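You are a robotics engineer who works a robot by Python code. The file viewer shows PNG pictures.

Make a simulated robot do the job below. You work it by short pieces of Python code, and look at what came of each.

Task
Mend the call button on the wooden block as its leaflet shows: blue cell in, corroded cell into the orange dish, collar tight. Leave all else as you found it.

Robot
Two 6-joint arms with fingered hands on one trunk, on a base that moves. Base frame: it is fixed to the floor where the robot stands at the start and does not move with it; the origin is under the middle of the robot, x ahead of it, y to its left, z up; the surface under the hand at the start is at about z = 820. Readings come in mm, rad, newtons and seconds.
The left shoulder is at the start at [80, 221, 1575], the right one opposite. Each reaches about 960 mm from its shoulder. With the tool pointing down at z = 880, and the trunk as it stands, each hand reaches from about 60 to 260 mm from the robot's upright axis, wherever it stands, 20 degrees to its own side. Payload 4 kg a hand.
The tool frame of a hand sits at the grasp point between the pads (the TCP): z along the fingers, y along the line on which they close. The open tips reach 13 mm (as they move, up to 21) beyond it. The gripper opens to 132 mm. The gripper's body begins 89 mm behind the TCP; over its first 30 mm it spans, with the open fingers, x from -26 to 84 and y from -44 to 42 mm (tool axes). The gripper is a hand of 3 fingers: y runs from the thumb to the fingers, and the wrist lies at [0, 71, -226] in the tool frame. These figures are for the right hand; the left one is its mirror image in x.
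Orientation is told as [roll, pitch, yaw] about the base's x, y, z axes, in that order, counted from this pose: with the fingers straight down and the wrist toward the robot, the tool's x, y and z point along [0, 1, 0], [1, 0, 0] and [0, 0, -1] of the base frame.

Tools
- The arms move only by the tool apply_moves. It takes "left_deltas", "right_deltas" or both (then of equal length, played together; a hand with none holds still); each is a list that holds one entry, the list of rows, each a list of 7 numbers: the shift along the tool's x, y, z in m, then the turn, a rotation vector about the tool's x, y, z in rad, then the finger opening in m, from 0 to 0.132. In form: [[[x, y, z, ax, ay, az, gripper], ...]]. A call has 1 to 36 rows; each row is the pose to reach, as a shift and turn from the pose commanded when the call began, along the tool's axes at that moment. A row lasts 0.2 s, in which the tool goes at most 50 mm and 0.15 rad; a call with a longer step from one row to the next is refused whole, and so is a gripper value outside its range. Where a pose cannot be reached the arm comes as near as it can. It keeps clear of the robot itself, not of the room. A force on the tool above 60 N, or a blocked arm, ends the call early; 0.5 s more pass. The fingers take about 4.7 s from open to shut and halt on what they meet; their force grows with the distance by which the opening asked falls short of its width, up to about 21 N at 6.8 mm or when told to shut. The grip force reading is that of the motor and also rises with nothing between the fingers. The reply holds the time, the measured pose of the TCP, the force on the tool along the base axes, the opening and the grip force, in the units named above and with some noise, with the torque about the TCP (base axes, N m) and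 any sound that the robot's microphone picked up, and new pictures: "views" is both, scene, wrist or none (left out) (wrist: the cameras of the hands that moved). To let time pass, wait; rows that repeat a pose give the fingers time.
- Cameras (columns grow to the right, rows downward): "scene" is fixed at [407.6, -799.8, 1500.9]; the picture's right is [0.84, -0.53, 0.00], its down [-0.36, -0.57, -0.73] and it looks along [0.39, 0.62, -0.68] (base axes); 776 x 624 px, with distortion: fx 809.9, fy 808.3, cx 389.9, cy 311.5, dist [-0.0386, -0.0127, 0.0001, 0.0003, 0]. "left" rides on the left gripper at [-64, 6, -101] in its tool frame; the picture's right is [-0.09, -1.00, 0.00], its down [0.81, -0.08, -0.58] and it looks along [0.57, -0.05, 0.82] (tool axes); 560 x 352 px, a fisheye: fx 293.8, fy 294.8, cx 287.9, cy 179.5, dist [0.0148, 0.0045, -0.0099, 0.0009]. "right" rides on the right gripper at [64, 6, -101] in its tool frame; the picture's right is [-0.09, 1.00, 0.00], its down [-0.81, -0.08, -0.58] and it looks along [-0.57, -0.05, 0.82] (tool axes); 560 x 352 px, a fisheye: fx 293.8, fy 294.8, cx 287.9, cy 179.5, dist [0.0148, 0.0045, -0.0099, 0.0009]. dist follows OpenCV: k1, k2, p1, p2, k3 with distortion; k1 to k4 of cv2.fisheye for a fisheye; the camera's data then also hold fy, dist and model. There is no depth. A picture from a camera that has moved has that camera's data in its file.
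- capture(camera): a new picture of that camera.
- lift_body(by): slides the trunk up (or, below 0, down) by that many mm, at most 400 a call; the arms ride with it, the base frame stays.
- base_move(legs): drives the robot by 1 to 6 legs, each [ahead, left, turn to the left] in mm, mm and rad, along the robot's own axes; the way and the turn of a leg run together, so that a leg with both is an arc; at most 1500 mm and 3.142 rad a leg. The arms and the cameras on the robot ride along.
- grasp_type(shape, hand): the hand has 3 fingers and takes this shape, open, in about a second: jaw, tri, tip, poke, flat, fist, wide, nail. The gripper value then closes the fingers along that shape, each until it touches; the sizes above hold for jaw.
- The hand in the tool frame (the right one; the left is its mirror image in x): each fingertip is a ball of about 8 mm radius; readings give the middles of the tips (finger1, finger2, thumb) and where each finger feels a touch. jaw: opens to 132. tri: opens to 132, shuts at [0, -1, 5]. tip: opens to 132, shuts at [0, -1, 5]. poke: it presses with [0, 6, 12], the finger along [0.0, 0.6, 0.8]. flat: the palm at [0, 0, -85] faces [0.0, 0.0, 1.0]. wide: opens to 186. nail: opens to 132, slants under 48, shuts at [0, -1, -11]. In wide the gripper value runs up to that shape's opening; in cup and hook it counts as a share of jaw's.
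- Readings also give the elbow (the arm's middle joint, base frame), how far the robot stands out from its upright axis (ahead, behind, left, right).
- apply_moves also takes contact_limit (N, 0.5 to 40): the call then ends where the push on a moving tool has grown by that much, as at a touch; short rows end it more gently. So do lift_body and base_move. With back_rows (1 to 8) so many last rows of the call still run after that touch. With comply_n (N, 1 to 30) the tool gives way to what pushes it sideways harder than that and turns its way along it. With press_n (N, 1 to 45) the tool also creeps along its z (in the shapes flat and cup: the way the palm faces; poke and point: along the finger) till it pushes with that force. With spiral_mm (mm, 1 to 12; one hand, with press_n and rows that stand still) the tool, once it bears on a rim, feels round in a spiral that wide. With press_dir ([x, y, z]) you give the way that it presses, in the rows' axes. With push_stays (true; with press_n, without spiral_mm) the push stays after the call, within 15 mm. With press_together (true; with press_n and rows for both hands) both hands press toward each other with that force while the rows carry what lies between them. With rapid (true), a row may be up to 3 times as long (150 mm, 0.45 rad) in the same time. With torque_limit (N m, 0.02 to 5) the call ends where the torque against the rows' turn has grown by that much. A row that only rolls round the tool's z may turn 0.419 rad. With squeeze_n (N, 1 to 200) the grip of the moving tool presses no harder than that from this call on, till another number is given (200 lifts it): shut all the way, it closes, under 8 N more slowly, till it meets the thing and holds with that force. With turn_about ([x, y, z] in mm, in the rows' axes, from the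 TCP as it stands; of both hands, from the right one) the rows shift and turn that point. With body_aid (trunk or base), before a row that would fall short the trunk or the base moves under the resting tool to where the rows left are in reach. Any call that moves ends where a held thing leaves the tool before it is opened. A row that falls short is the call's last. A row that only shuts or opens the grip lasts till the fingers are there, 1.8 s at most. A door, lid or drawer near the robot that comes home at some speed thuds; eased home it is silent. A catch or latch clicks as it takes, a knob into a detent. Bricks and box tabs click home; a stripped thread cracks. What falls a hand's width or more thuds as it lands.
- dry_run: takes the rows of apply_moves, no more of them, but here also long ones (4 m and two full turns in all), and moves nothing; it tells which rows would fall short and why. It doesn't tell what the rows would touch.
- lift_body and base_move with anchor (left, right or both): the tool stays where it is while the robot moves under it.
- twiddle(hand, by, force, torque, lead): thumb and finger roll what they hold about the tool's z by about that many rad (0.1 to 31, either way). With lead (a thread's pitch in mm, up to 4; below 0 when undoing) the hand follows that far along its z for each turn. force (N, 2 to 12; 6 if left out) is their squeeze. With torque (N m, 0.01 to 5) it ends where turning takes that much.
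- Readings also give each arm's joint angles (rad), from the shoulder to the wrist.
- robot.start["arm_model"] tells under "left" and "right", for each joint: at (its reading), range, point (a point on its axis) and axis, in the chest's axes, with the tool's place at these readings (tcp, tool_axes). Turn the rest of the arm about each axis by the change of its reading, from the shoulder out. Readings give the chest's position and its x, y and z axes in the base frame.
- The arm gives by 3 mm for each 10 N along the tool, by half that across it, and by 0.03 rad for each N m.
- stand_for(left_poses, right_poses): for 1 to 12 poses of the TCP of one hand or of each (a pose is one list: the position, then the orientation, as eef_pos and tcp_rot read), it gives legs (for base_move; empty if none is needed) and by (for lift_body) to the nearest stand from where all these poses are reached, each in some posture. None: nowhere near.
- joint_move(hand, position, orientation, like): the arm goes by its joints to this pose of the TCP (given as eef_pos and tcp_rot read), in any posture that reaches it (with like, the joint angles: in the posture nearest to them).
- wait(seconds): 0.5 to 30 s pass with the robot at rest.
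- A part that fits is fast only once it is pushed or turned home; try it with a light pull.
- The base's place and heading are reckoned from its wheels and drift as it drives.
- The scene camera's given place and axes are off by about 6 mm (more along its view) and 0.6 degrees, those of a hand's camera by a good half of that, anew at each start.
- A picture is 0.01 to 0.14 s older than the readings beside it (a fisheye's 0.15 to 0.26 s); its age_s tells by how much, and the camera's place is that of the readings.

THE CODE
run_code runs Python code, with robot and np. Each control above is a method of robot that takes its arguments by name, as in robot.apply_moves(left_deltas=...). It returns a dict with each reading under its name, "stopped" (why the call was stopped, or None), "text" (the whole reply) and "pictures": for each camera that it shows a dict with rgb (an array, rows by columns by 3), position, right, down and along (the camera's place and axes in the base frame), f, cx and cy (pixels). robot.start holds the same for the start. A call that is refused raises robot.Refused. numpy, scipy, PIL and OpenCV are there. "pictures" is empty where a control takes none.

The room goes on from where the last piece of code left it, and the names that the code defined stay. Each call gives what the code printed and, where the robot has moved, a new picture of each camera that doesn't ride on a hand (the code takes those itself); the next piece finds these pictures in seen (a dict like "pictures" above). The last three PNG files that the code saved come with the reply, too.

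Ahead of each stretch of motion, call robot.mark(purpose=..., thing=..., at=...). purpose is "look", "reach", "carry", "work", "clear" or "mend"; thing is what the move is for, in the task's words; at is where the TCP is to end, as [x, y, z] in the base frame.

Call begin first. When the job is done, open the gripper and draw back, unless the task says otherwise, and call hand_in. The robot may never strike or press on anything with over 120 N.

Request:
begin()

```text
The code runs in /workdir/runs/start0.
t: 0.0
left_eef_pos: [585.5, 400.4, 955.7]
left_tcp_rot: [-0.002, 0.001, 0.001]
left_wrist_force: [-0.4, -0.4, 0.3]
left_ft_torque: [-0.02, -0.02, -0.02]
left_finger_gap: 131.9
left_finger_force: 0.0
left_shape: jaw
left_fingertips: [[-12.3, 74.0, 5.0], [13.0, 74.0, 4.4], [0.5, -75.3, 3.8]]
left_joint angles: [0.305, 0.775, 0.0, 0.457, -0.204, -1.899, -0.304]
left_elbow: [355.8, 307.2, 1331.6]
right_eef_pos: [617.5, -128.8, 986.6]
right_tcp_rot: [-0.001, 0.001, 0.0]
right_wrist_force: [-0.3, -0.4, -0.6]
right_ft_torque: [0.0, -0.01, 0.02]
right_finger_gap: 131.9
right_finger_force: 0.1
right_shape: jaw
right_fingertips: [[11.1, 74.3, 4.1], [-12.5, 73.6, 4.5], [0.0, -75.1, 4.1]]
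right_joint angles: [-0.148, 0.764, 0.0, 0.572, 0.106, -2.025, 0.162]
right_elbow: [362.0, -177.1, 1329.5]
trunk travel left (down, up): [-827.0, 13.0]
robot x, y, heading: [3.4, 0.3, 0.005]
stands out: [748.0, 290.0, 450.0, 301.0]
chest position: [4.9, 1.2, 1573.9]
chest axes: [[1.0, 0.0, -0.0037], [0.0, 1.0, -0.0008], [0.0037, 0.0008, 1.0]]
at 0 s; pictures: scene
```

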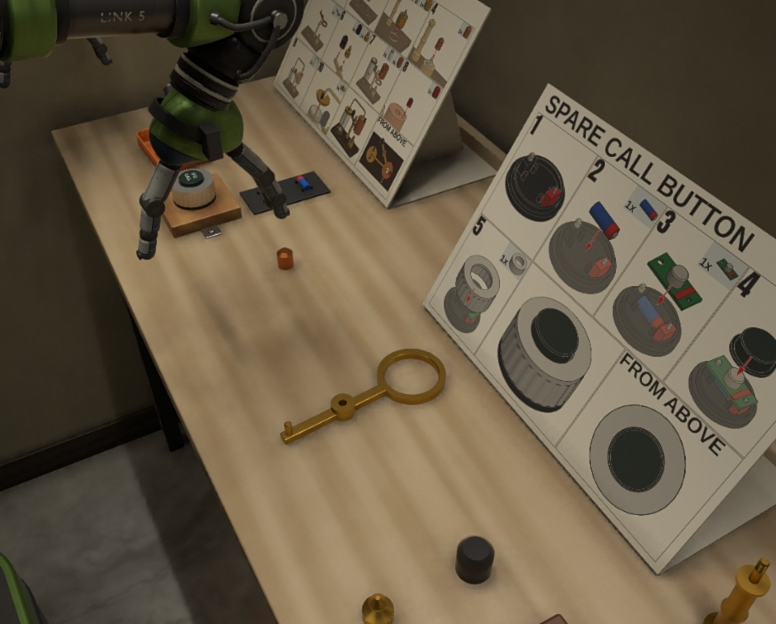

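```python
from PIL import Image
import cv2
print(robot.start.keys())
print(robot.start['pictures'].keys())
def save(p,name,crop=None,s=1):
    im=Image.fromarray(p['rgb'])
    if crop: im=im.crop(crop)
    im=im.resize((int(im.width*s),int(im.height*s)),Image.LANCZOS)
    im.save(name)
P={}
for c in ['scene','left','right']:
    r=robot.capture(camera=c)
    P[c]=r['pictures'][c]
    print({k:v for k,v in P[c].items() if k!='rgb'})
save(P['left'],'l.png',s=2);save(P['right'],'r.png',s=2)
save(P['scene'],'s.png',crop=(410,70,776,590),s=2.5)
print(robot.start['arm_model'])
```

```text
dict_keys(['stopped', 'text', 't', 'left_eef_pos', 'left_tcp_rot', 'left_wrist_force', 'left_ft_torque', 'left_finger_gap', 'left_finger_force', 'left_shape', 'left_fingertips', 'left_joint angles', 'left_elbow', 'right_eef_pos', 'right_tcp_rot', 'right_wrist_force', 'right_ft_torque', 'right_finger_gap', 'right_finger_force', 'right_shape', 'right_fingertips', 'right_joint angles', 'right_elbow', 'trunk travel left (down, up)', 'robot x, y, heading', 'stands out', 'chest position', 'chest axes', 'pictures', 'arm_model'])
dict_keys(['scene', 'right', 'left'])
{'position': array([ 407.6, -799.8, 1500.9]), 'right': array([ 0.8449, -0.5349,  0.    ]), 'down': array([-0.3634, -0.5739, -0.7339]), 'along': array([ 0.3926,  0.62  , -0.6793]), 'f': 809.9, 'cx': 389.9, 'cy': 311.5, 'fy': 808.3, 'dist': array([-0.0386, -0.0127,  0.0001,  0.0003,  0.    ]), 'model': 'radial', 'age_s': 0.102}
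{'position': array([ 591.8,  335.3, 1057.8]), 'right': array([-0.9955, -0.0939,  0.0022]), 'down': array([-0.0757,  0.816 ,  0.5731]), 'along': array([-0.0556,  0.5704, -0.8194]), 'f': 293.8, 'cx': 287.9, 'cy': 179.5, 'fy': 294.8, 'dist': array([ 0.0148,  0.0045, -0.0099,  0.0009]), 'model': 'fisheye', 'age_s': 0.211}
{'position': array([ 624.6,  -64.6, 1087. ]), 'right': array([ 0.9957, -0.0931, -0.0017]), 'down': array([-0.0751, -0.8136,  0.5767]), 'along': array([-0.055, -0.574, -0.817]), 'f': 293.8, 'cx': 287.9, 'cy': 179.5, 'fy': 294.8, 'dist': array([ 0.0148,  0.0045, -0.0099,  0.0009]), 'model': 'fisheye', 'age_s': 0.221}
{'left': {'at': [0.30456, 0.77493, 0.0, 0.45797, -0.20403, -1.89927, -0.30316], 'range': [[-1.8675, 1.8675], [-1.15192, 2.16421], [0.0, 0.0], [0.03491, 2.56563], [-2.86234, 2.86234], [-2.00713, 2.00713], [-3.00197, 3.00197]], 'point': [[73.8, 219.5, 104.2], [74.2, 219.6, 0.6], [149.6, 243.3, -79.5], [351.3, 306.6, -239.7], [438.0, 333.9, -311.4], [647.6, 399.7, -387.7], [602.9, 399.7, -441.6]], 'axis': [[-0.0037, -0.0008, 1.0], [0.2999, -0.954, 0.0004], [0.0, 0.0, 0.0], [0.2999, -0.954, 0.0004], [-0.9012, -0.2832, 0.328], [0.2303, -0.9542, -0.191], [0.6382, -0.0001, 0.7699]], 'slides': [False, False, False, False, False, False, False], 'tcp': [578.3, 399.8, -613.8], 'tool_axes': [[-0.0005, 1.0, 0.0006], [1.0, 0.0005, 0.006], [0.006, 0.0006, -1.0]]}, 'right': {'at': [-0.14905, 0.76498, 0.0, 0.57212, 0.10612, -2.02511, 0.16162], 'range': [[-1.8675, 1.8675], [-1.15192, 2.16421], [0.0, 0.0], [0.03491, 2.56563], [-2.86234, 2.86234], [-2.00713, 2.00713], [-3.00197, 3.00197]], 'point': [[73.8, -222.1, 103.9], [74.2, -222.0, 0.2], [151.6, -210.4, -80.6], [359.0, -179.2, -242.9], [455.8, -164.7, -304.8], [679.7, -131.0, -357.9], [635.0, -131.0, -411.7]],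 'axis': [[0.0037, 0.0008, -1.0], [0.1485, -0.9889, -0.0002], [0.0, 0.0, 0.0], [0.1485, -0.9889, -0.0002], [0.9628, 0.1447, -0.228], [0.1238, -0.9869, -0.1034], [-0.6382, 0.0006, -0.7699]], 'slides': [False, False, False, False, False, False, False], 'tcp': [610.4, -130.8, -583.9], 'tool_axes': [[0.0, 1.0, 0.0007], [1.0, 0.0, 0.006], [0.006, 0.0007, -1.0]]}}
at 0 s; pictures: l.png, r.png, s.png
```

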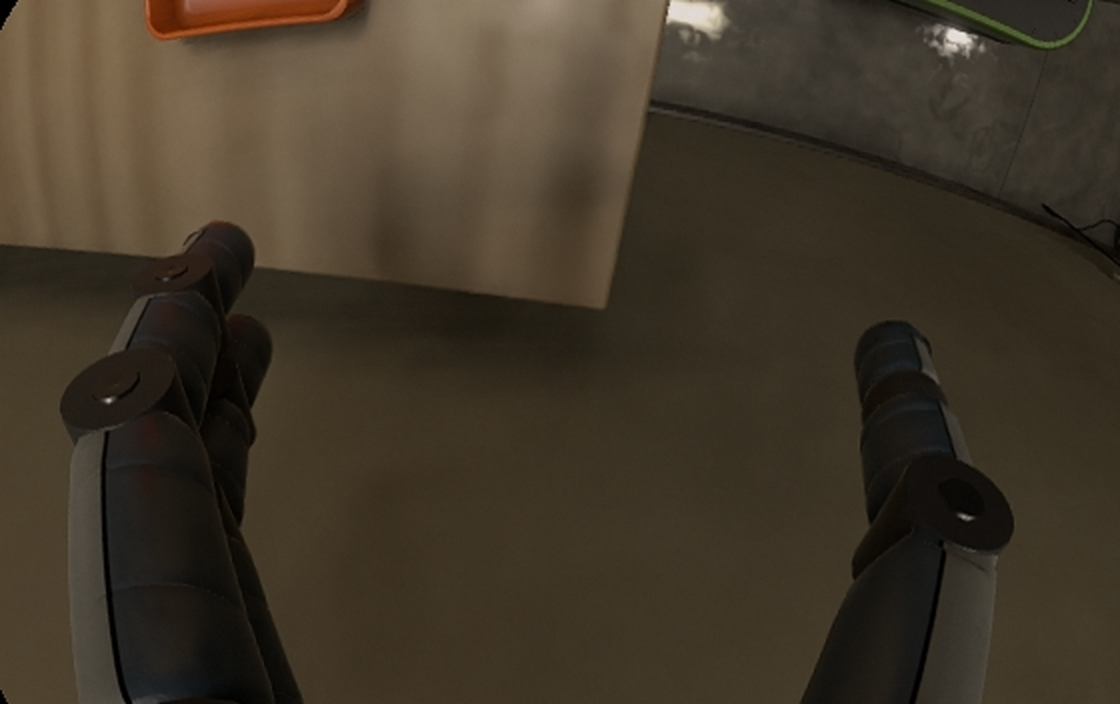

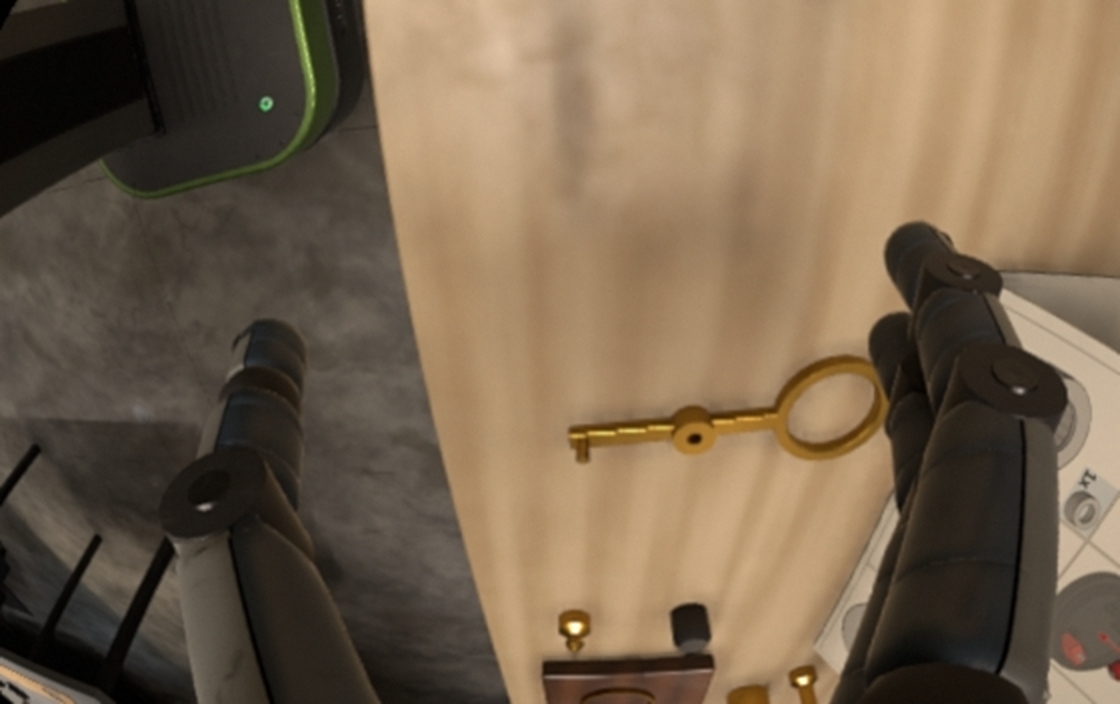

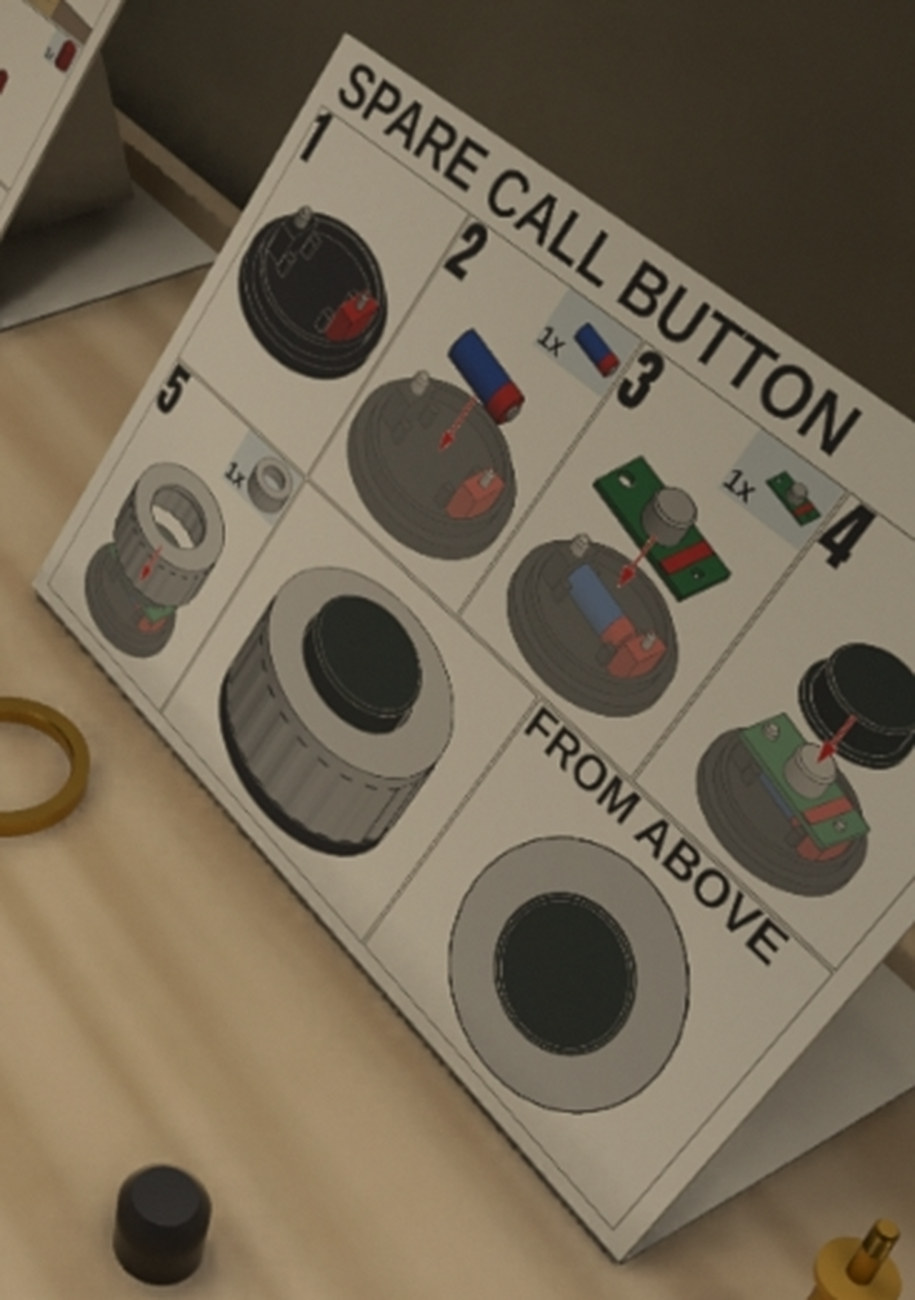

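```python
def avg(c,n=8):
    ps=[robot.capture(camera=c)['pictures'][c] for i in range(n)]
    p=dict(ps[-1]); p['rgb']=np.clip(np.mean([q['rgb'].astype(float) for q in ps],0),0,255).astype(np.uint8)
    for k in ['position','right','down','along']:
        p[k]=np.mean([q[k] for q in ps],0)
    return p
S0=avg('scene',10)
save(S0,'a.png',crop=(120,110,350,290),s=5)
save(S0,'b.png',crop=(490,130,720,370),s=5)
save(S0,'c.png',crop=(260,0,500,220),s=5)
```

```text
at 0 s; pictures: a.png, b.png, c.png
```

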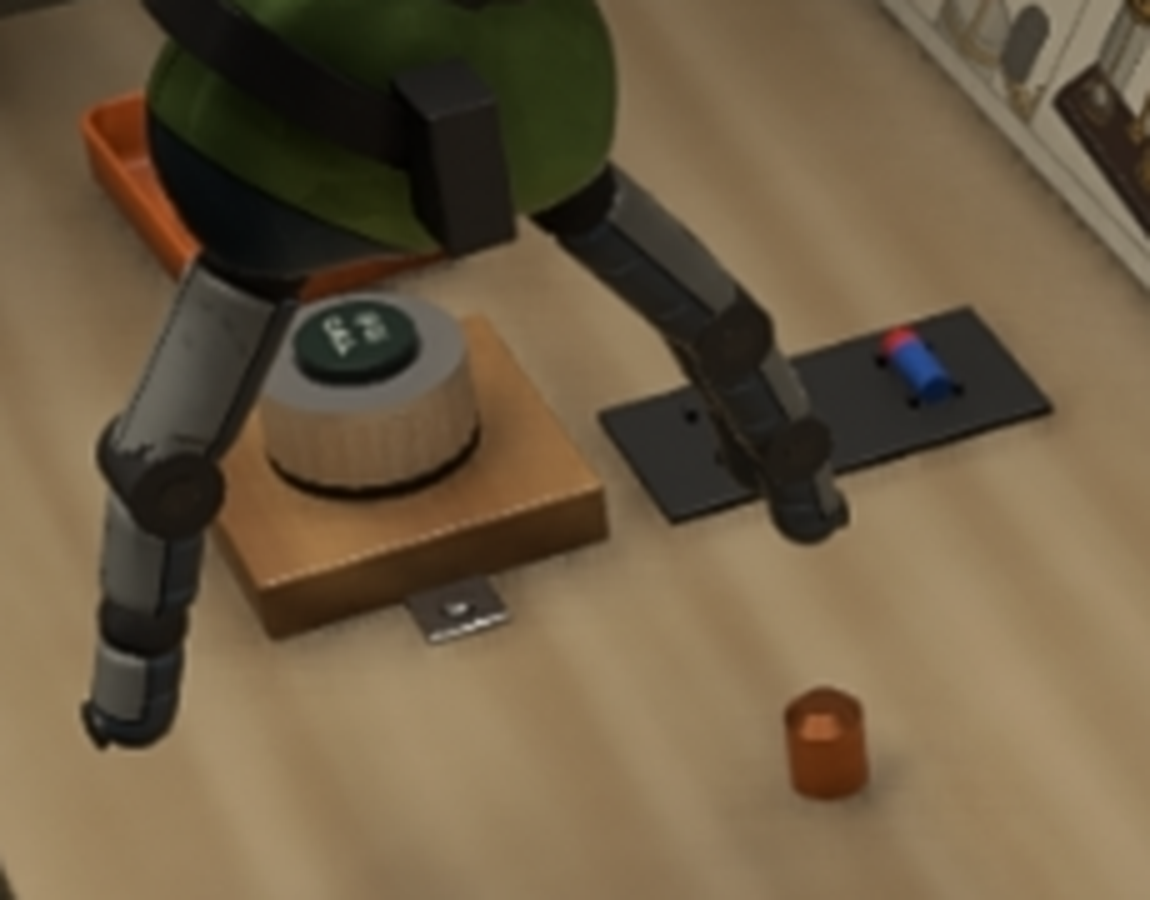

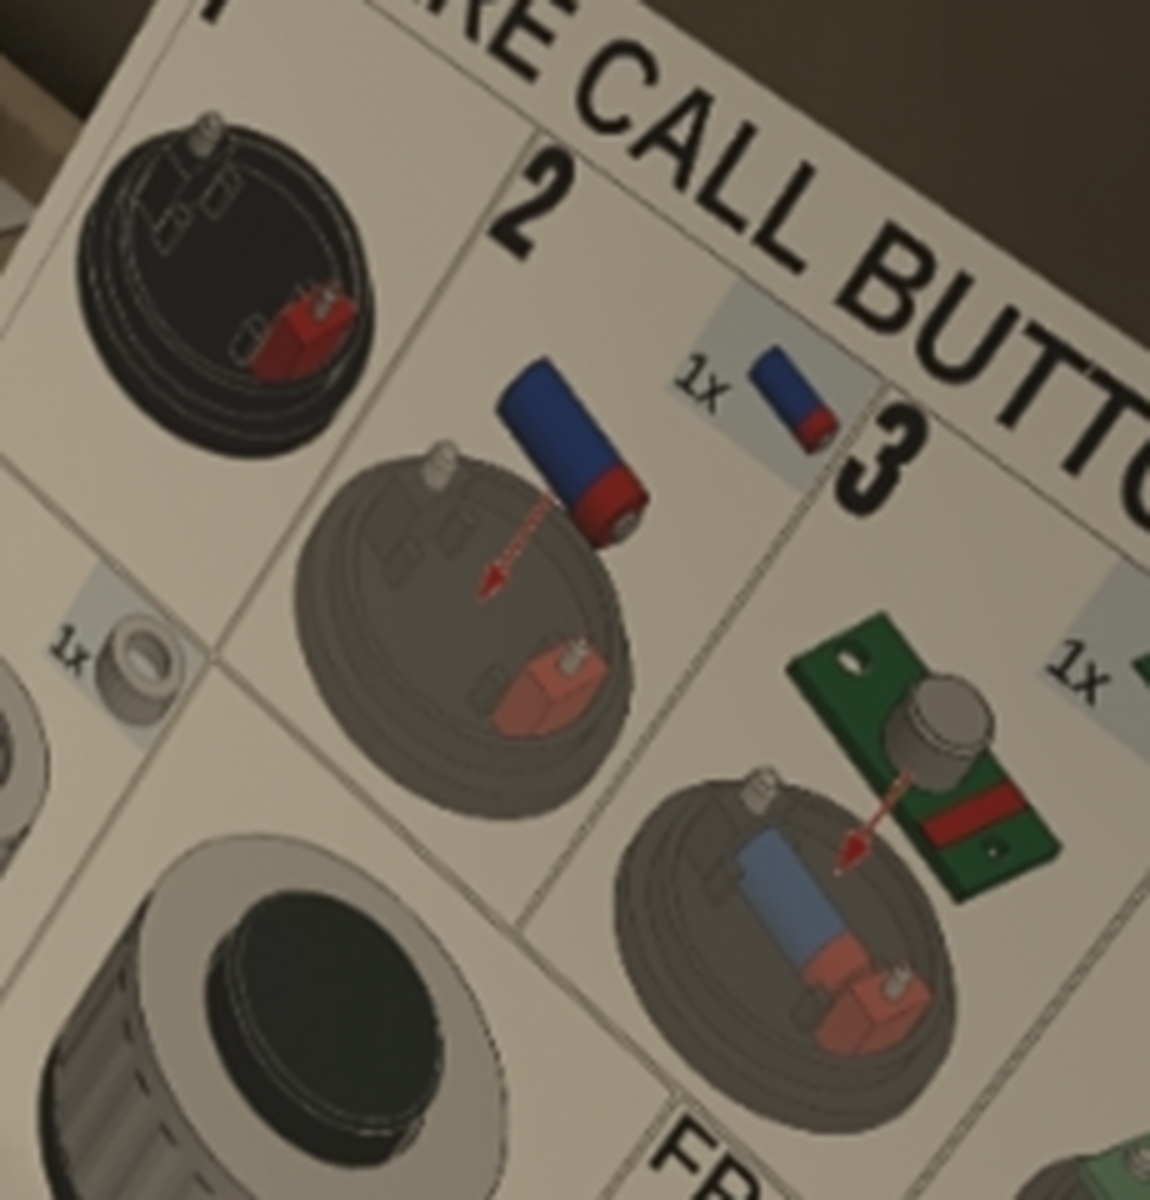

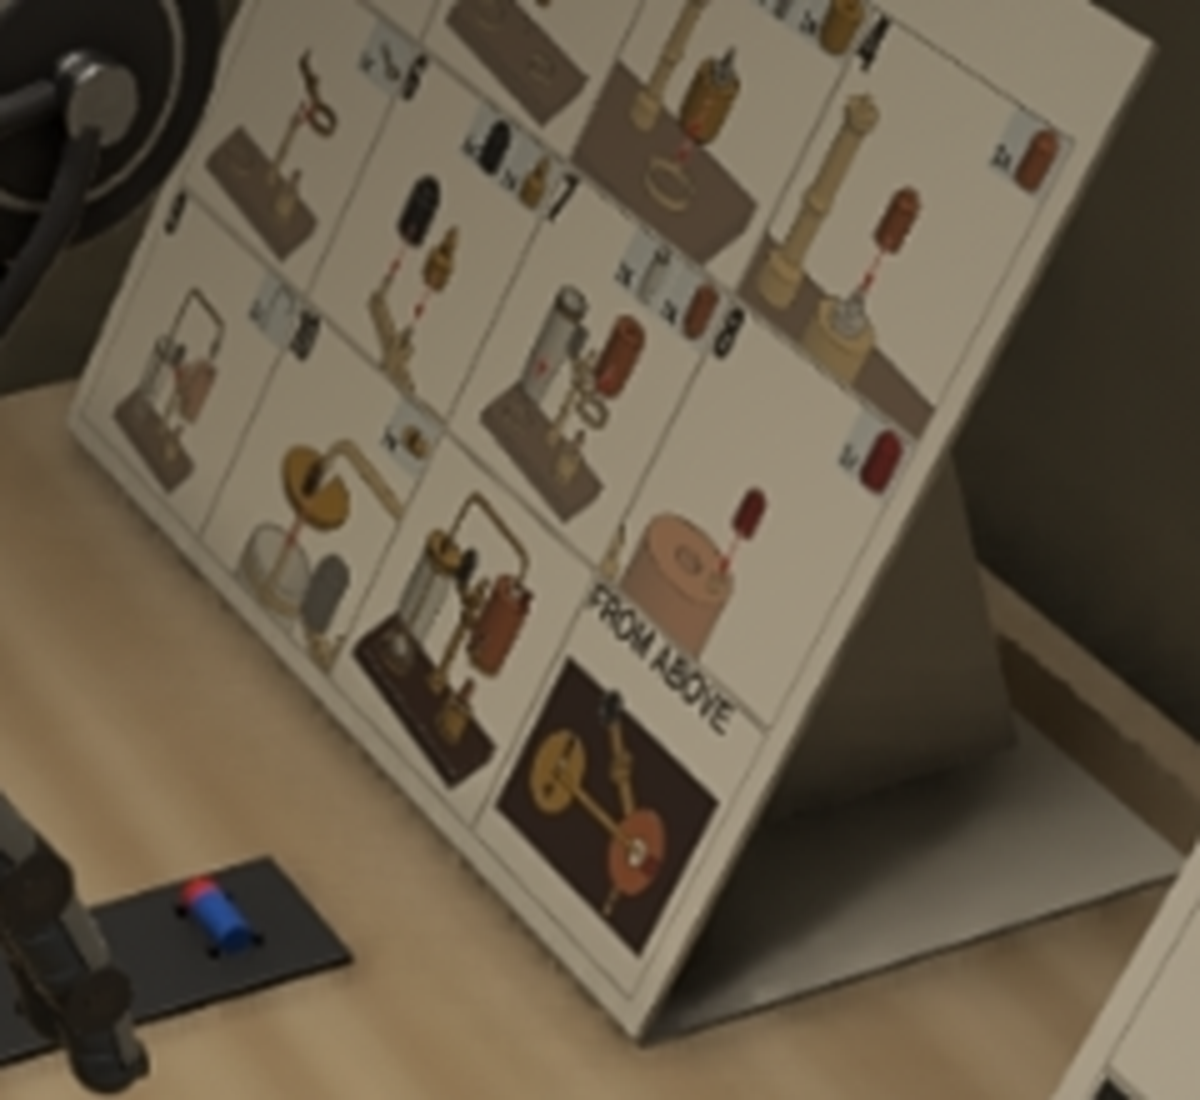

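```python
from scipy.spatial.transform import Rotation as Rot
def Kmat(p): return np.array([[p['f'],0,p['cx']],[0,p['fy'],p['cy']],[0,0,1.]])
def Rc(p):
    M=np.array([p['right'],p['down'],p['along']]).T
    u,s,vt=np.linalg.svd(M); return u@vt
def ray(p,u,v):
    pt=np.array([[[u,v]]],float)
    if p['model']=='fisheye': q=cv2.fisheye.undistortPoints(pt,Kmat(p),np.array(p['dist'],float))
    else: q=cv2.undistortPoints(pt,Kmat(p),np.array(p['dist'],float))
    d=Rc(p)@np.array([q[0,0,0],q[0,0,1],1]); return d/np.linalg.norm(d)
def hit(p,u,v,z):
    d=ray(p,u,v); o=p['position']; return o+d*(z-o[2])/d[2]
def proj(p,X):
    X=np.atleast_2d(np.array(X,float)); Y=(X-p['position'])@Rc(p)
    if p['model']=='fisheye': q,_=cv2.fisheye.projectPoints(Y.reshape(-1,1,3),np.zeros(3),np.zeros(3),Kmat(p),np.array(p['dist'],float))
    else: q,_=cv2.projectPoints(Y.reshape(-1,1,3),np.zeros(3),np.zeros(3),Kmat(p),np.array(p['dist'],float))
    return q.reshape(-1,2)
np.set_printoptions(precision=3,suppress=True,linewidth=150)
def A(x,y,x0=120,y0=110,s=5): return (x0+(x+.5)/s-.5,y0+(y+.5)/s-.5)
for n,(x,y),z in [('blk bot FL',(275,638),820),('blk bot FR',(607,538),820),('blk top FL',(262,587),838),('blk top FR',(604,487),838),('blk top BR',(478,315),838),
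  ('mat1',(600,411),822),('mat2',(673,520),822),('mat3',(1052,408),822),('mat4',(968,307),822),('cell red',(897,338),828),('cell blue',(937,388),828),('copper',(828,778),820),('tab',(458,607),822),('collar base front',(375,497),838),('collar top',(362,352),870),('cap top',(355,335),880),('dish',(85,118),842),('stud',(691,414),824)]:
    print(n,hit(S0,*A(x,y),z))
print('table',hit(S0,52,131,820),hit(S0,275,620,820))
print('left table corner',hit(P['left'],303,154,820),'dish',hit(P['left'],78,18,842),hit(P['left'],175,8,842))
print('key',hit(S0,343,403,830),hit(P['right'],347,219,830))
```

```text
blk bot FL [631.072 108.296 820.   ]
blk bot FR [728.156 101.593 820.   ]
blk top FL [630.557 107.885 838.   ]
blk top FR [729.13  100.437 838.   ]
blk top BR [734.247 201.269 838.   ]
mat1 [752.016 158.119 822.   ]
mat2 [746.737  96.766 822.   ]
mat3 [865.207  87.835 822.   ]
mat4 [870.073 148.929 822.   ]
cell red [840.058 137.068 828.   ]
cell blue [837.684 107.189 828.   ]
copper [732.542 -28.128 820.   ]
tab [678.669  91.57  822.   ]
collar base front [672.81  130.706 838.   ]
collar top [683.544 153.061 870.   ]
cap top [680.749 146.964 880.   ]
dish [672.127 368.79  842.   ]
stud [772.929 139.458 824.   ]
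table [564.649 492.233 820.   ] [ 501.244 -462.692  820.   ]
left table corner [564.336 470.676 820.   ] dish [760.455 343.553 842.   ] [671.909 343.947 842.   ]
key [ 673.756 -284.113  830.   ] [ 672.898 -309.617  830.   ]
at 0 s; pictures: none, as the robot has not moved
```

```python
AM=robot.start['arm_model']
R0=np.array([[0,1,0],[1,0,0],[0,0,-1.]]).T
def Rtool(rpy): return Rot.from_euler('xyz',rpy).as_matrix()@R0
def rpy_of(R): return Rot.from_matrix(R@R0.T).as_euler('xyz')
chestP=np.array(robot.start['chest position']); chestR=np.array(robot.start['chest axes']).T
def fk(h,q,cP=None,cR=None,pts=False):
    cP=chestP if cP is None else cP; cR=chestR if cR is None else cR
    m=AM[h]; R=np.eye(3); t=np.zeros(3); out=[]
    for i in range(7):
        a=np.array(m['axis'][i]); p=np.array(m['point'][i])
        out.append(cP+cR@(R@p+t))
        if np.linalg.norm(a)<.5: continue
        Ri=Rot.from_rotvec(a/np.linalg.norm(a)*(q[i]-m['at'][i])).as_matrix()
        t=R@(p-Ri@p)+t; R=R@Ri
    P_=cP+cR@(R@np.array(m['tcp'])+t); RR=cR@R@np.array(m['tool_axes']).T
    return (P_,RR,out) if pts else (P_,RR)
for h in ['left','right']:
    p,R=fk(h,robot.start[h+'_joint angles']); print(p,rpy_of(R))
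from scipy.optimize import least_squares
idx=[0,1,3,4,5,6]
def ik(h,pos,R,q0,cP=None,cR=None):
    rg=np.array(AM[h]['range'])[idx]
    def f(x):
        q=np.zeros(7);q[idx]=x;p,RR=fk(h,q,cP,cR)
        return np.r_[(p-pos),300*Rot.from_matrix(RR@R.T).as_rotvec()]
    x0=np.clip(np.array(q0)[idx],rg[:,0]+1e-4,rg[:,1]-1e-4)
    s=least_squares(f,x0,bounds=(rg[:,0],rg[:,1]),max_nfev=60)
    q=np.zeros(7);q[idx]=s.x;return q,np.linalg.norm(s.fun)
for h in ['left','right']:
  for sg in (1,-1):
    q=robot.start[h+'_joint angles']
    for yaw in range(0,271,20):
        q,e=ik(h,np.array([682,145,860.]),Rtool([0,0,np.radians(sg*yaw)]),q)
        print(h,sg*yaw,q,round(e,1))
```

```text
[580.604 400.568 957.423] [-0.001 -0.002  0.   ]
[ 612.654 -130.778  987.276] [-0.001 -0.001 -0.001]
left 0 [-0.113  0.825  0.     0.211  0.072 -1.556  0.092] 92.9
left 20 [-0.08   0.82   0.     0.211  0.27  -1.515  0.345] 88.9
left 40 [-0.052  0.811  0.     0.211  0.452 -1.428  0.587] 80.6
left 60 [-0.03   0.798  0.     0.211  0.614 -1.303  0.816] 68.8
left 80 [-0.018  0.783  0.     0.211  0.749 -1.143  1.035] 54.6
left 100 [-0.017  0.767  0.     0.211  0.855 -0.955  1.253] 39.3
left 120 [-0.03   0.751  0.     0.211  0.916 -0.742  1.492] 24.8
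left 140 [-0.057  0.739  0.     0.211  0.887 -0.512  1.805] 13.0
left 160 [-0.096  0.732  0.     0.211  0.573 -0.299  2.394] 5.9
left 180 [-0.092  0.807  0.     0.035  0.211 -0.124  3.002] 28.2
left 200 [-0.035  0.768  0.     0.035  0.448 -0.026  3.002] 88.6
left 220 [-0.214  0.747  0.     0.211  2.221  0.678  1.573] 21.1
left 240 [-0.231  0.762  0.     0.211  2.264  0.897  1.824] 35.0
left 260 [-0.234  0.778  0.     0.211  2.359  1.093  2.045] 50.2
left 0 [-0.113  0.825  0.     0.211  0.072 -1.556  0.092] 92.9
left -20 [-0.147  0.824  0.     0.211 -0.129 -1.549 -0.164] 92.3
left -40 [-0.178  0.818  0.     0.211 -0.323 -1.495 -0.415] 87.0
left -60 [-0.205  0.808  0.     0.211 -0.5   -1.397 -0.654] 77.6
left -80 [-0.224  0.794  0.     0.212 -0.655 -1.261 -0.879] 64.9
left -100 [-0.234  0.778  0.     0.212 -0.782 -1.093 -1.097] 50.3
left -120 [-0.231  0.762  0.     0.212 -0.877 -0.897 -1.318] 35.0
left -140 [-0.214  0.747  0.     0.212 -0.921 -0.678 -1.569] 21.1
left -160 [-0.183  0.736  0.     0.212 -0.843 -0.447 -1.927] 10.4
left -180 [-0.141  0.731  0.     0.211 -0.36  -0.259 -2.685] 4.9
left -200 [-0.177  0.799  0.     0.035 -0.274 -0.104 -3.002] 45.7
left -220 [-0.057  0.739  0.     0.212 -2.255  0.512 -1.336] 13.0
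left -240 [-0.03   0.751  0.     0.212 -2.226  0.742 -1.65 ] 24.8
left -260 [-0.018  0.767  0.     0.212 -2.287  0.955 -1.888] 39.3
right 0 [-0.503  0.87   0.     0.212  0.314 -1.434  0.399] 153.5
right 20 [-0.53   0.875  0.     0.212  0.115 -1.486  0.146] 158.5
right 40 [-0.558  0.876  0.     0.212 -0.09  -1.489 -0.113] 158.8
right 60 [-0.584  0.871  0.     0.212 -0.29  -1.443 -0.368] 154.4
right 80 [-0.607  0.862  0.     0.212 -0.473 -1.352 -0.611] 145.8
right 100 [-0.623  0.85   0.     0.212 -0.634 -1.222 -0.841] 133.8
right 120 [-0.631  0.836  0.     0.212 -0.768 -1.06  -1.061] 119.7
right 140 [-0.629  0.822  0.     0.212 -0.869 -0.873 -1.28 ] 105.0
right 160 [-0.616  0.809  0.     0.212 -0.922 -0.666 -1.523] 91.4
right 180 [-0.594  0.799  0.     0.212 -0.876 -0.45  -1.848] 80.7
right 200 [-0.564  0.793  0.     0.212 -0.515 -0.261 -2.477] 74.7
right 220 [-0.584  0.822  0.     0.132 -0.224 -0.154 -3.002] 82.4
right 240 [-0.628  0.83   0.     0.035 -0.471 -0.007 -3.002] 122.7
right 260 [-0.477  0.807  0.     0.211 -2.218  0.639 -1.585] 89.7
right 0 [-0.503  0.87   0.     0.212  0.314 -1.434  0.399] 153.5
right -20 [-0.481  0.861  0.     0.212  0.495 -1.338  0.641] 144.4
right -40 [-0.466  0.849  0.     0.212  0.652 -1.203  0.869] 132.1
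right -60 [-0.46   0.834  0.     0.212  0.782 -1.038  1.088] 117.8
right -80 [-0.463  0.82   0.     0.212  0.878 -0.848  1.309] 103.1
right -100 [-0.477  0.807  0.     0.212  0.923 -0.639  1.557] 89.8
right -120 [-0.5    0.798  0.     0.212  0.856 -0.423  1.902] 79.6
right -140 [-0.531  0.793  0.     0.212  0.421 -0.245  2.605] 74.3
right -160 [-0.501  0.833  0.     0.102  0.253 -0.13   3.002] 86.4
right -180 [-0.594  0.799  0.     0.211  2.265  0.45   1.295] 80.7
right -200 [-0.616  0.809  0.     0.211  2.219  0.666  1.619] 91.3
right -220 [-0.629  0.822  0.     0.211  2.273  0.873  1.862] 104.9
right -240 [-0.631  0.836  0.     0.211  2.374  1.06   2.081] 119.6
right -260 [-0.623  0.85   0.     0.211  2.507  1.222  2.301] 133.7
at 0 s; pictures: none, as the robot has not moved
```

```python
print('near leaflet bottom',hit(S0,424,306,820),hit(S0,658,574,820))
print('far leaflet bottom',hit(S0,274,86,820),hit(S0,388,208,820),hit(S0,495,174,820))
a=hit(S0,424,306,820); b=hit(S0,658,574,820); e=(b-a)/np.linalg.norm(b-a)
d=ray(S0,548,84); t=((a-S0['position'])@e)/(d@e); print('near top-left',S0['position']+t*d)
a=hit(S0,388,208,820); b=hit(S0,274,86,820); e=(b-a)/np.linalg.norm(b-a)
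d=ray(S0,491,9); t=((a-S0['position'])@e)/(d@e); print('far top-right',S0['position']+t*d)
for z in (150,250,350): print('base front',hit(P['right'],168,30,z),hit(P['right'],150,75,z),hit(P['left'],525,23,z))
print('edge',hit(P['right'],182,2,820),hit(P['right'],255,350,820),hit(P['left'],334,2,820))
print('leg',hit(S0,178,450,0))
# fast closed-form-ish IK
def aik(h,pos,R,base=(0,0,0),dz=0):
    m=AM[h]; pt=np.array(m['point']); 
    Rb=Rot.from_euler('z',base[2]).as_matrix()
    cP=np.array([base[0],base[1],0])+Rb@chestP+[0,0,dz]
    W=Rb.T@(pos+R@np.array([0,71,-226.])-cP)-chestR@pt[1]
    L1=np.linalg.norm(pt[3]-pt[1]);L2=np.linalg.norm(pt[5]-pt[3])
    az=np.arctan2(W[1],W[0]); d=np.hypot(W[0],W[1]); r=np.linalg.norm(W)
    if r>=L1+L2: return None
    f=np.arctan2(-W[2],d)-np.arccos((r*r+L2*L2-L1*L1)/(2*r*L2))
    v=chestR@(pt[5]-pt[3]); ax=-chestR@np.array(m['axis'][4])*(1 if h=='left' else -1)
    off=np.arcsin(-v[2]/L2)-np.arcsin(-ax[2]); f-=off
    F=Rot.from_euler('ZY',[az,f]).as_matrix()
    Rl=Rb.T@R; hx=Rl@np.array([0,-0.638,0.77]); hy=Rl@np.array([1.,0,0]); H=np.array([hx,hy,np.cross(hx,hy)]).T
    e=Rot.from_matrix(F.T@H).as_euler('XYX')
    return L1+L2-r,az,e
print(aik('left',np.array([580.6,400.5,957.4]),Rtool([0,0,0])))
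def ok(h,pos,yaw,base,dz):
    s=aik(h,np.array(pos,float),Rtool([0,0,np.radians(yaw)]),base,dz)
    return s is not None and s[0]>4 and abs(s[2][0])<2.8 and s[2][1]<1.99 and abs(s[2][2])<2.97
for base in [(100,0,0),(150,0,0),(150,100,0),(180,150,0),(200,100,0),(220,150,0)]:
  for dz in (0,-40,-80,-120,-160):
    out=[]
    for h,xy,yaw in [('left',(682,145),-4),('left',(682,145),176),('left',(838,118),176),('right',(682,145),176),('right',(682,145),-4),('right',(838,118),176)]:
        zs=[z for z in range(820,1001,10) if ok(h,(*xy,z),yaw,base,dz)]
        out.append((zs[0],zs[-1]) if zs else None)
    print(base,dz,out)
```

```text
near leaflet bottom [ 842.449 -192.488  820.   ] [ 818.963 -612.2    820.   ]
far leaflet bottom [943.678 433.055 820.   ] [916.199   8.589 820.   ] [1100.913   -3.313  820.   ]
near top-left [ 992.025 -200.858 1083.811]
far top-right [1067.588   -1.211 1082.558]
base front [ 233.494 -106.147  150.   ] [ 130.781 -243.666  150.   ] [-252.613  208.872  150.   ]
base front [ 275.234 -101.713  250.   ] [ 183.483 -224.555  250.   ] [-159.596  222.799  250.   ]
base front [316.974 -97.279 350.   ] [ 236.185 -205.445  350.   ] [-66.578 236.725 350.   ]
edge [531.484 -53.733 820.   ] [ 485.576 -726.069  820.   ] [556.11  333.632 820.   ]
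leg [608.996 433.375   0.   ]
(np.float64(5.002986492999639), np.float64(0.30414782618549085), array([0.203, 1.89 , 0.302]))
(100, 0, 0) 0 [(930, 940), (820, 840), (950, 950), (920, 1000), None, None]
(100, 0, 0) -40 [(890, 900), None, (910, 910), (880, 1000), None, None]
(100, 0, 0) -80 [(850, 860), None, (870, 870), (840, 1000), None, None]
(100, 0, 0) -120 [(820, 820), None, (830, 830), (820, 1000), None, None]
(100, 0, 0) -160 [None, None, None, (820, 1000), None, (970, 1000)]
(150, 0, 0) 0 [(870, 900), (820, 870), (890, 930), (870, 1000), None, None]
(150, 0, 0) -40 [(830, 860), (820, 830), (850, 890), (830, 1000), (980, 1000), (990, 1000)]
(150, 0, 0) -80 [(820, 820), None, (820, 850), (820, 1000), (940, 960), (950, 1000)]
(150, 0, 0) -120 [None, None, None, (820, 1000), (900, 920), (910, 1000)]
(150, 0, 0) -160 [None, None, None, (820, 1000), (860, 880), (870, 1000)]
(150, 100, 0) 0 [(900, 920), (820, 1000), (920, 1000), (820, 1000), (940, 970), (950, 1000)]
(150, 100, 0) -40 [(860, 880), (820, 1000), (880, 1000), (820, 1000), (900, 930), (910, 1000)]
(150, 100, 0) -80 [(820, 840), (820, 1000), (840, 1000), (820, 1000), (860, 890), (870, 1000)]
(150, 100, 0) -120 [None, (820, 1000), (820, 1000), (820, 1000), (820, 850), (830, 1000)]
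(150, 100, 0) -160 [None, (820, 1000), (820, 1000), (820, 1000), None, (820, 1000)]
(180, 150, 0) 0 [(890, 920), (820, 1000), (910, 1000), (820, 1000), (880, 930), (890, 1000)]
(180, 150, 0) -40 [(850, 880), (820, 1000), (870, 1000), (820, 1000), (840, 890), (850, 1000)]
(180, 150, 0) -80 [(820, 840), (820, 1000), (830, 1000), (820, 1000), (820, 850), (820, 1000)]
(180, 150, 0) -120 [None, (820, 1000), (820, 1000), (820, 1000), None, (820, 1000)]
(180, 150, 0) -160 [None, (820, 1000), (820, 1000), (820, 1000), None, (820, 1000)]
(200, 100, 0) 0 [(850, 900), (820, 1000), (870, 1000), (820, 1000), (880, 940), (890, 1000)]
(200, 100, 0) -40 [(820, 860), (820, 1000), (830, 1000), (820, 1000), (840, 900), (850, 1000)]
(200, 100, 0) -80 [(820, 820), (820, 1000), (820, 1000), (820, 1000), (820, 860), (820, 1000)]
(200, 100, 0) -120 [None, (820, 1000), (820, 1000), (820, 1000), (820, 820), (820, 1000)]
(200, 100, 0) -160 [None, (820, 1000), (820, 1000), (820, 1000), None, (820, 1000)]
(220, 150, 0) 0 [(850, 900), (820, 1000), (870, 1000), (820, 1000), (840, 910), (850, 1000)]
(220, 150, 0) -40 [(820, 860), (820, 1000), (830, 1000), (820, 1000), (820, 870), (820, 1000)]
(220, 150, 0) -80 [(820, 820), (820, 1000), (820, 1000), (820, 1000), (820, 830), (820, 1000)]
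(220, 150, 0) -120 [None, (820, 1000), (820, 1000), (820, 1000), None, (820, 1000)]
(220, 150, 0) -160 [None, (820, 1000), (820, 1000), (820, 1000), None, (820, 1000)]
at 0 s; pictures: none, as the robot has not moved
```

```python
print('wall',hit(S0,0,490,0),hit(S0,155,437,0),hit(P['left'],330,51,0),hit(P['left'],550,128,0))
rs=[robot.capture(camera='right') for i in range(6)]
print(rs[0].keys()); print(rs[0]['text'])
for r in rs: print(r['pictures']['right']['position'],r['pictures']['right']['along'],r.get('right_eef_pos'),r.get('t'))
print([m for m in dir(robot) if not m.startswith('_')])
r=robot.stand_for(left_poses=[[682,145,850,0,0,3.07],[838,118,828,0,0,3.07],[715,300,850,0,0,-2.5]],right_poses=[[682,145,858,0,0,-2.0],[682,145,858,0,0,0.5],[682,145,858,0,0,3.07],[620,0,835,0,0,2]])
print(r['text'] if isinstance(r,dict) and 'text' in r else r)
```

```text
wall [228.59 539.45   0.  ] [577.264 498.137   0.   ] [423.227 505.06    0.   ] [-812.388  619.463    0.   ]
dict_keys(['stopped', 'text', 'taken', 'pictures'])
taken
[ 624.6  -64.6 1087. ] [-0.055 -0.574 -0.817] None None
[ 624.6  -64.6 1087. ] [-0.055 -0.574 -0.817] None None
[ 624.6  -64.6 1087. ] [-0.055 -0.574 -0.817] None None
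[ 624.6  -64.6 1087. ] [-0.055 -0.574 -0.817] None None
[ 624.6  -64.6 1087. ] [-0.055 -0.574 -0.817] None None
[ 624.6  -64.6 1087. ] [-0.055 -0.574 -0.817] None None
['Refused', 'start']
legs: [[525.0, 75.0, 0.0]]
by: 0.0
at 0 s; pictures: scene
```

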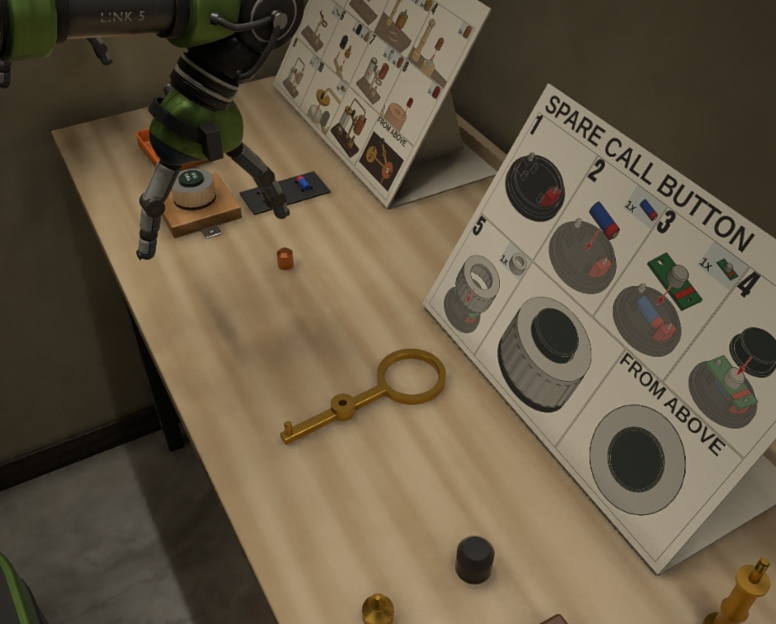

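```python
from scipy.interpolate import PchipInterpolator
L=dict(robot.start)   # last readings
LOG=[]
def upd(r,show=None):
    for k,v in r.items():
        if k not in('pictures',): L[k]=v
    LOG.append({k:v for k,v in r.items() if k!='pictures'})
    if show:
        for h in show.split():
            print(h,'pos',L[h+'_eef_pos'],'rot',L[h+'_tcp_rot'],'F',L[h+'_wrist_force'],'T',L[h+'_ft_torque'],'gap',L[h+'_finger_gap'],'gf',L[h+'_finger_force'])
        known=('t:','left_','right_','trunk','robot x','stands','chest')
        ex=[l for l in r['text'].split('\n') if not l.startswith(known) or 'touch' in l or 'mean' in l]
        print('  t',L['t'],'stopped:',r.get('stopped'),'|',' | '.join(ex))
    return r
def pose(h): return np.array(L[h+'_eef_pos'],float),Rtool(L[h+'_tcp_rot'])
def yawof(h): return np.degrees(L[h+'_tcp_rot'][2])
def ease(n,a=0.25):
    t=(np.arange(n)+.5)/n; v=np.minimum(1,np.minimum(t,1-t)/a); v=np.sin(v*np.pi/2); s=np.cumsum(v); return s/s[-1]
def path(h,wps,n=None,vmax=35,wmax=0.135,hold=0,start=None,g0=None):
    """wps: (x,y,z,yaw_deg,gap_mm); tool ends vertical; yaw is unwrapped next to first waypoint's side"""
    p0,Rr=pose(h) if start is None else start
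    e=rpy_of(Rr); y0=np.degrees(e[2])
    if h=='left' and y0>150: y0-=360
    if h=='right' and y0<-150: y0+=360
    g0=G[h] if g0 is None else g0
    W=np.array([[*p0,y0,g0]]+[list(w) for w in wps],float)
    seg=np.maximum(np.linalg.norm(np.diff(W[:,:3],axis=0),axis=1)/vmax,np.abs(np.radians(np.diff(W[:,3])))/wmax)+1e-3
    s=np.r_[0,np.cumsum(seg)]; f=PchipInterpolator(s/s[-1],W)
    uu=np.linspace(0,1,400); X=f(uu)
    c=np.r_[0,np.cumsum(np.maximum(np.linalg.norm(np.diff(X[:,:3],axis=0),axis=1)/vmax,np.abs(np.radians(np.diff(X[:,3])))/wmax)+1e-6)]
    if n is None: n=int(min(36-hold,max(2,np.ceil(c[-1]*1.25))))
    rows=[]
    for u in ease(n):
        w=f(np.interp(u*c[-1],c,uu)); k=max(0,1-u)
        R=Rtool([e[0]*k,e[1]*k,np.radians(w[3])])
        rows.append([*(Rr.T@(w[:3]-p0)/1000),*Rot.from_matrix(Rr.T@R).as_rotvec(),float(np.clip(w[4],0,132))/1000])
    rows+= [rows[-1]]*hold
    return [[float(x) for x in r] for r in rows]
G={'left':132,'right':132}
def go(left=None,right=None,show=True,**kw):
    a={}
    if left is not None: a['left_deltas']=[left]
    if right is not None: a['right_deltas']=[right]
    r=robot.apply_moves(**a,**kw)
    if left is not None: G['left']=left[-1][6]*1000
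    if right is not None: G['right']=right[-1][6]*1000
    return upd(r,' '.join(h for h in('left','right') if h+'_deltas' in a) if show else None)
def dry(left=None,right=None):
    a={}
    if left is not None: a['left_deltas']=[left]
    if right is not None: a['right_deltas']=[right]
    print(robot.dry_run(**a)['text'])
lr=path('left',[(570,330,958,-50,132),(420,250,975,-160,132)],n=28)
rr=path('right',[(605,-105,988,-45,120),(482,35,995,-115,95)],n=28)
dry(lr,rr)
```

```text
every row is in reach
left fingertips at the last pose, as now bent (base frame): [[343.0, 236.0, 972.0], [352.0, 213.0, 972.0], [488.0, 275.0, 973.0]]
right fingertips at the last pose, as now bent (base frame): [[459.0, -39.0, 991.0], [438.0, -28.0, 991.0], [511.0, 101.0, 992.0]]
at 0 s; pictures: scene
```

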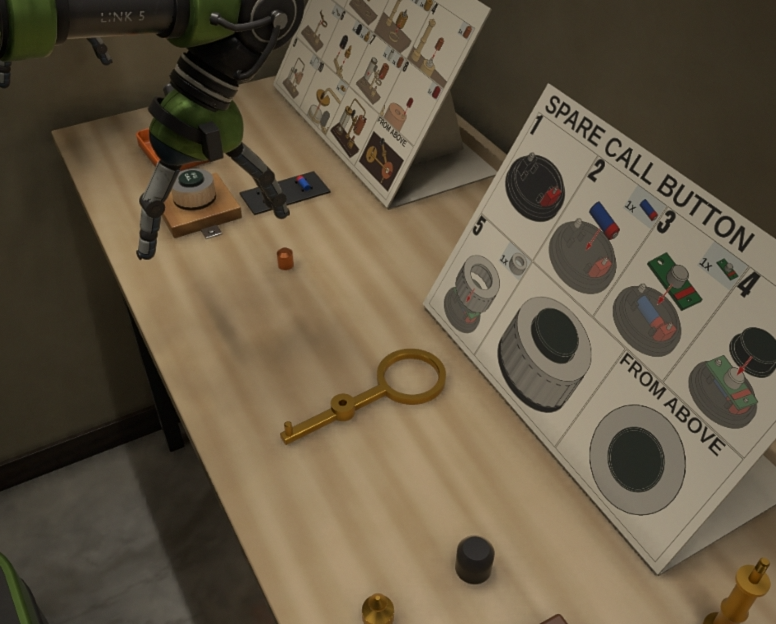

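```python
robot.mark(purpose="reach",thing="collar of the call button",at=[682,140,955])
go(lr,rr)
print(L['text'])
S1=avg('scene',10)
save(S1,'a.png',crop=(120,90,350,270),s=5)
L1=avg('left',3); R1=avg('right',3)
save(L1,'l.png',s=2);save(R1,'r.png',s=2)
```

```text
left pos [417.3, 250.5, 977.5] rot [-0.007, 0.001, -2.791] F [-0.1, 0.2, 0.2] T [-0.01, -0.01, -0.01] gap 131.9 gf 0.0
right pos [480.7, 34.5, 995.2] rot [0.0, -0.002, -2.002] F [0.3, -0.5, 0.2] T [0.01, 0.0, -0.01] gap 94.0 gf 0.1
  t 6.8 stopped: None | left joints allow a turn about the tool's z of: [0.175, -1.571] | right joints allow a turn about the tool's z of: [0.349, -1.396]
t: 6.8
left_eef_pos: [417.3, 250.5, 977.5]
left_tcp_rot: [-0.007, 0.001, -2.791]
left_wrist_force: [-0.1, 0.2, 0.2]
left_ft_torque: [-0.01, -0.01, -0.01]
left_finger_gap: 131.9
left_finger_force: 0.0
left_shape: jaw
left_fingertips: [[-12.3, 74.0, 5.0], [13.0, 74.0, 4.4], [0.5, -75.3, 3.8]]
left_joint angles: [0.01, -0.3, 0.0, 1.976, -0.26, -1.019, -2.744]
left_elbow: [3.7, 219.9, 1204.2]
right_eef_pos: [480.7, 34.5, 995.2]
right_tcp_rot: [0.0, -0.002, -2.002]
right_wrist_force: [0.3, -0.5, 0.2]
right_ft_torque: [0.01, 0.0, -0.01]
right_finger_gap: 94.0
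right_finger_force: 0.1
right_shape: jaw
right_fingertips: [[11.2, 55.6, 5.0], [-12.1, 55.3, 5.4], [-0.4, -57.4, 3.8]]
right_joint angles: [-0.475, 0.089, 0.0, 1.642, 0.442, -1.183, 2.424]
right_elbow: [143.1, -188.3, 1204.9]
left joints allow a turn about the tool's z of: [0.175, -1.571]
right joints allow a turn about the tool's z of: [0.349, -1.396]
trunk travel left (down, up): [-827.0, 13.0]
robot x, y, heading: [3.4, 0.3, 0.005]
stands out: [562.0, 290.0, 334.0, 317.0]
chest position: [2.0, 0.1, 1574.7]
chest axes: [[1.0, 0.0, -0.0014], [0.0, 1.0, -0.0004], [0.0014, 0.0004, 1.0]]
at 7 s; pictures: scene, a.png, l.png, r.png
```

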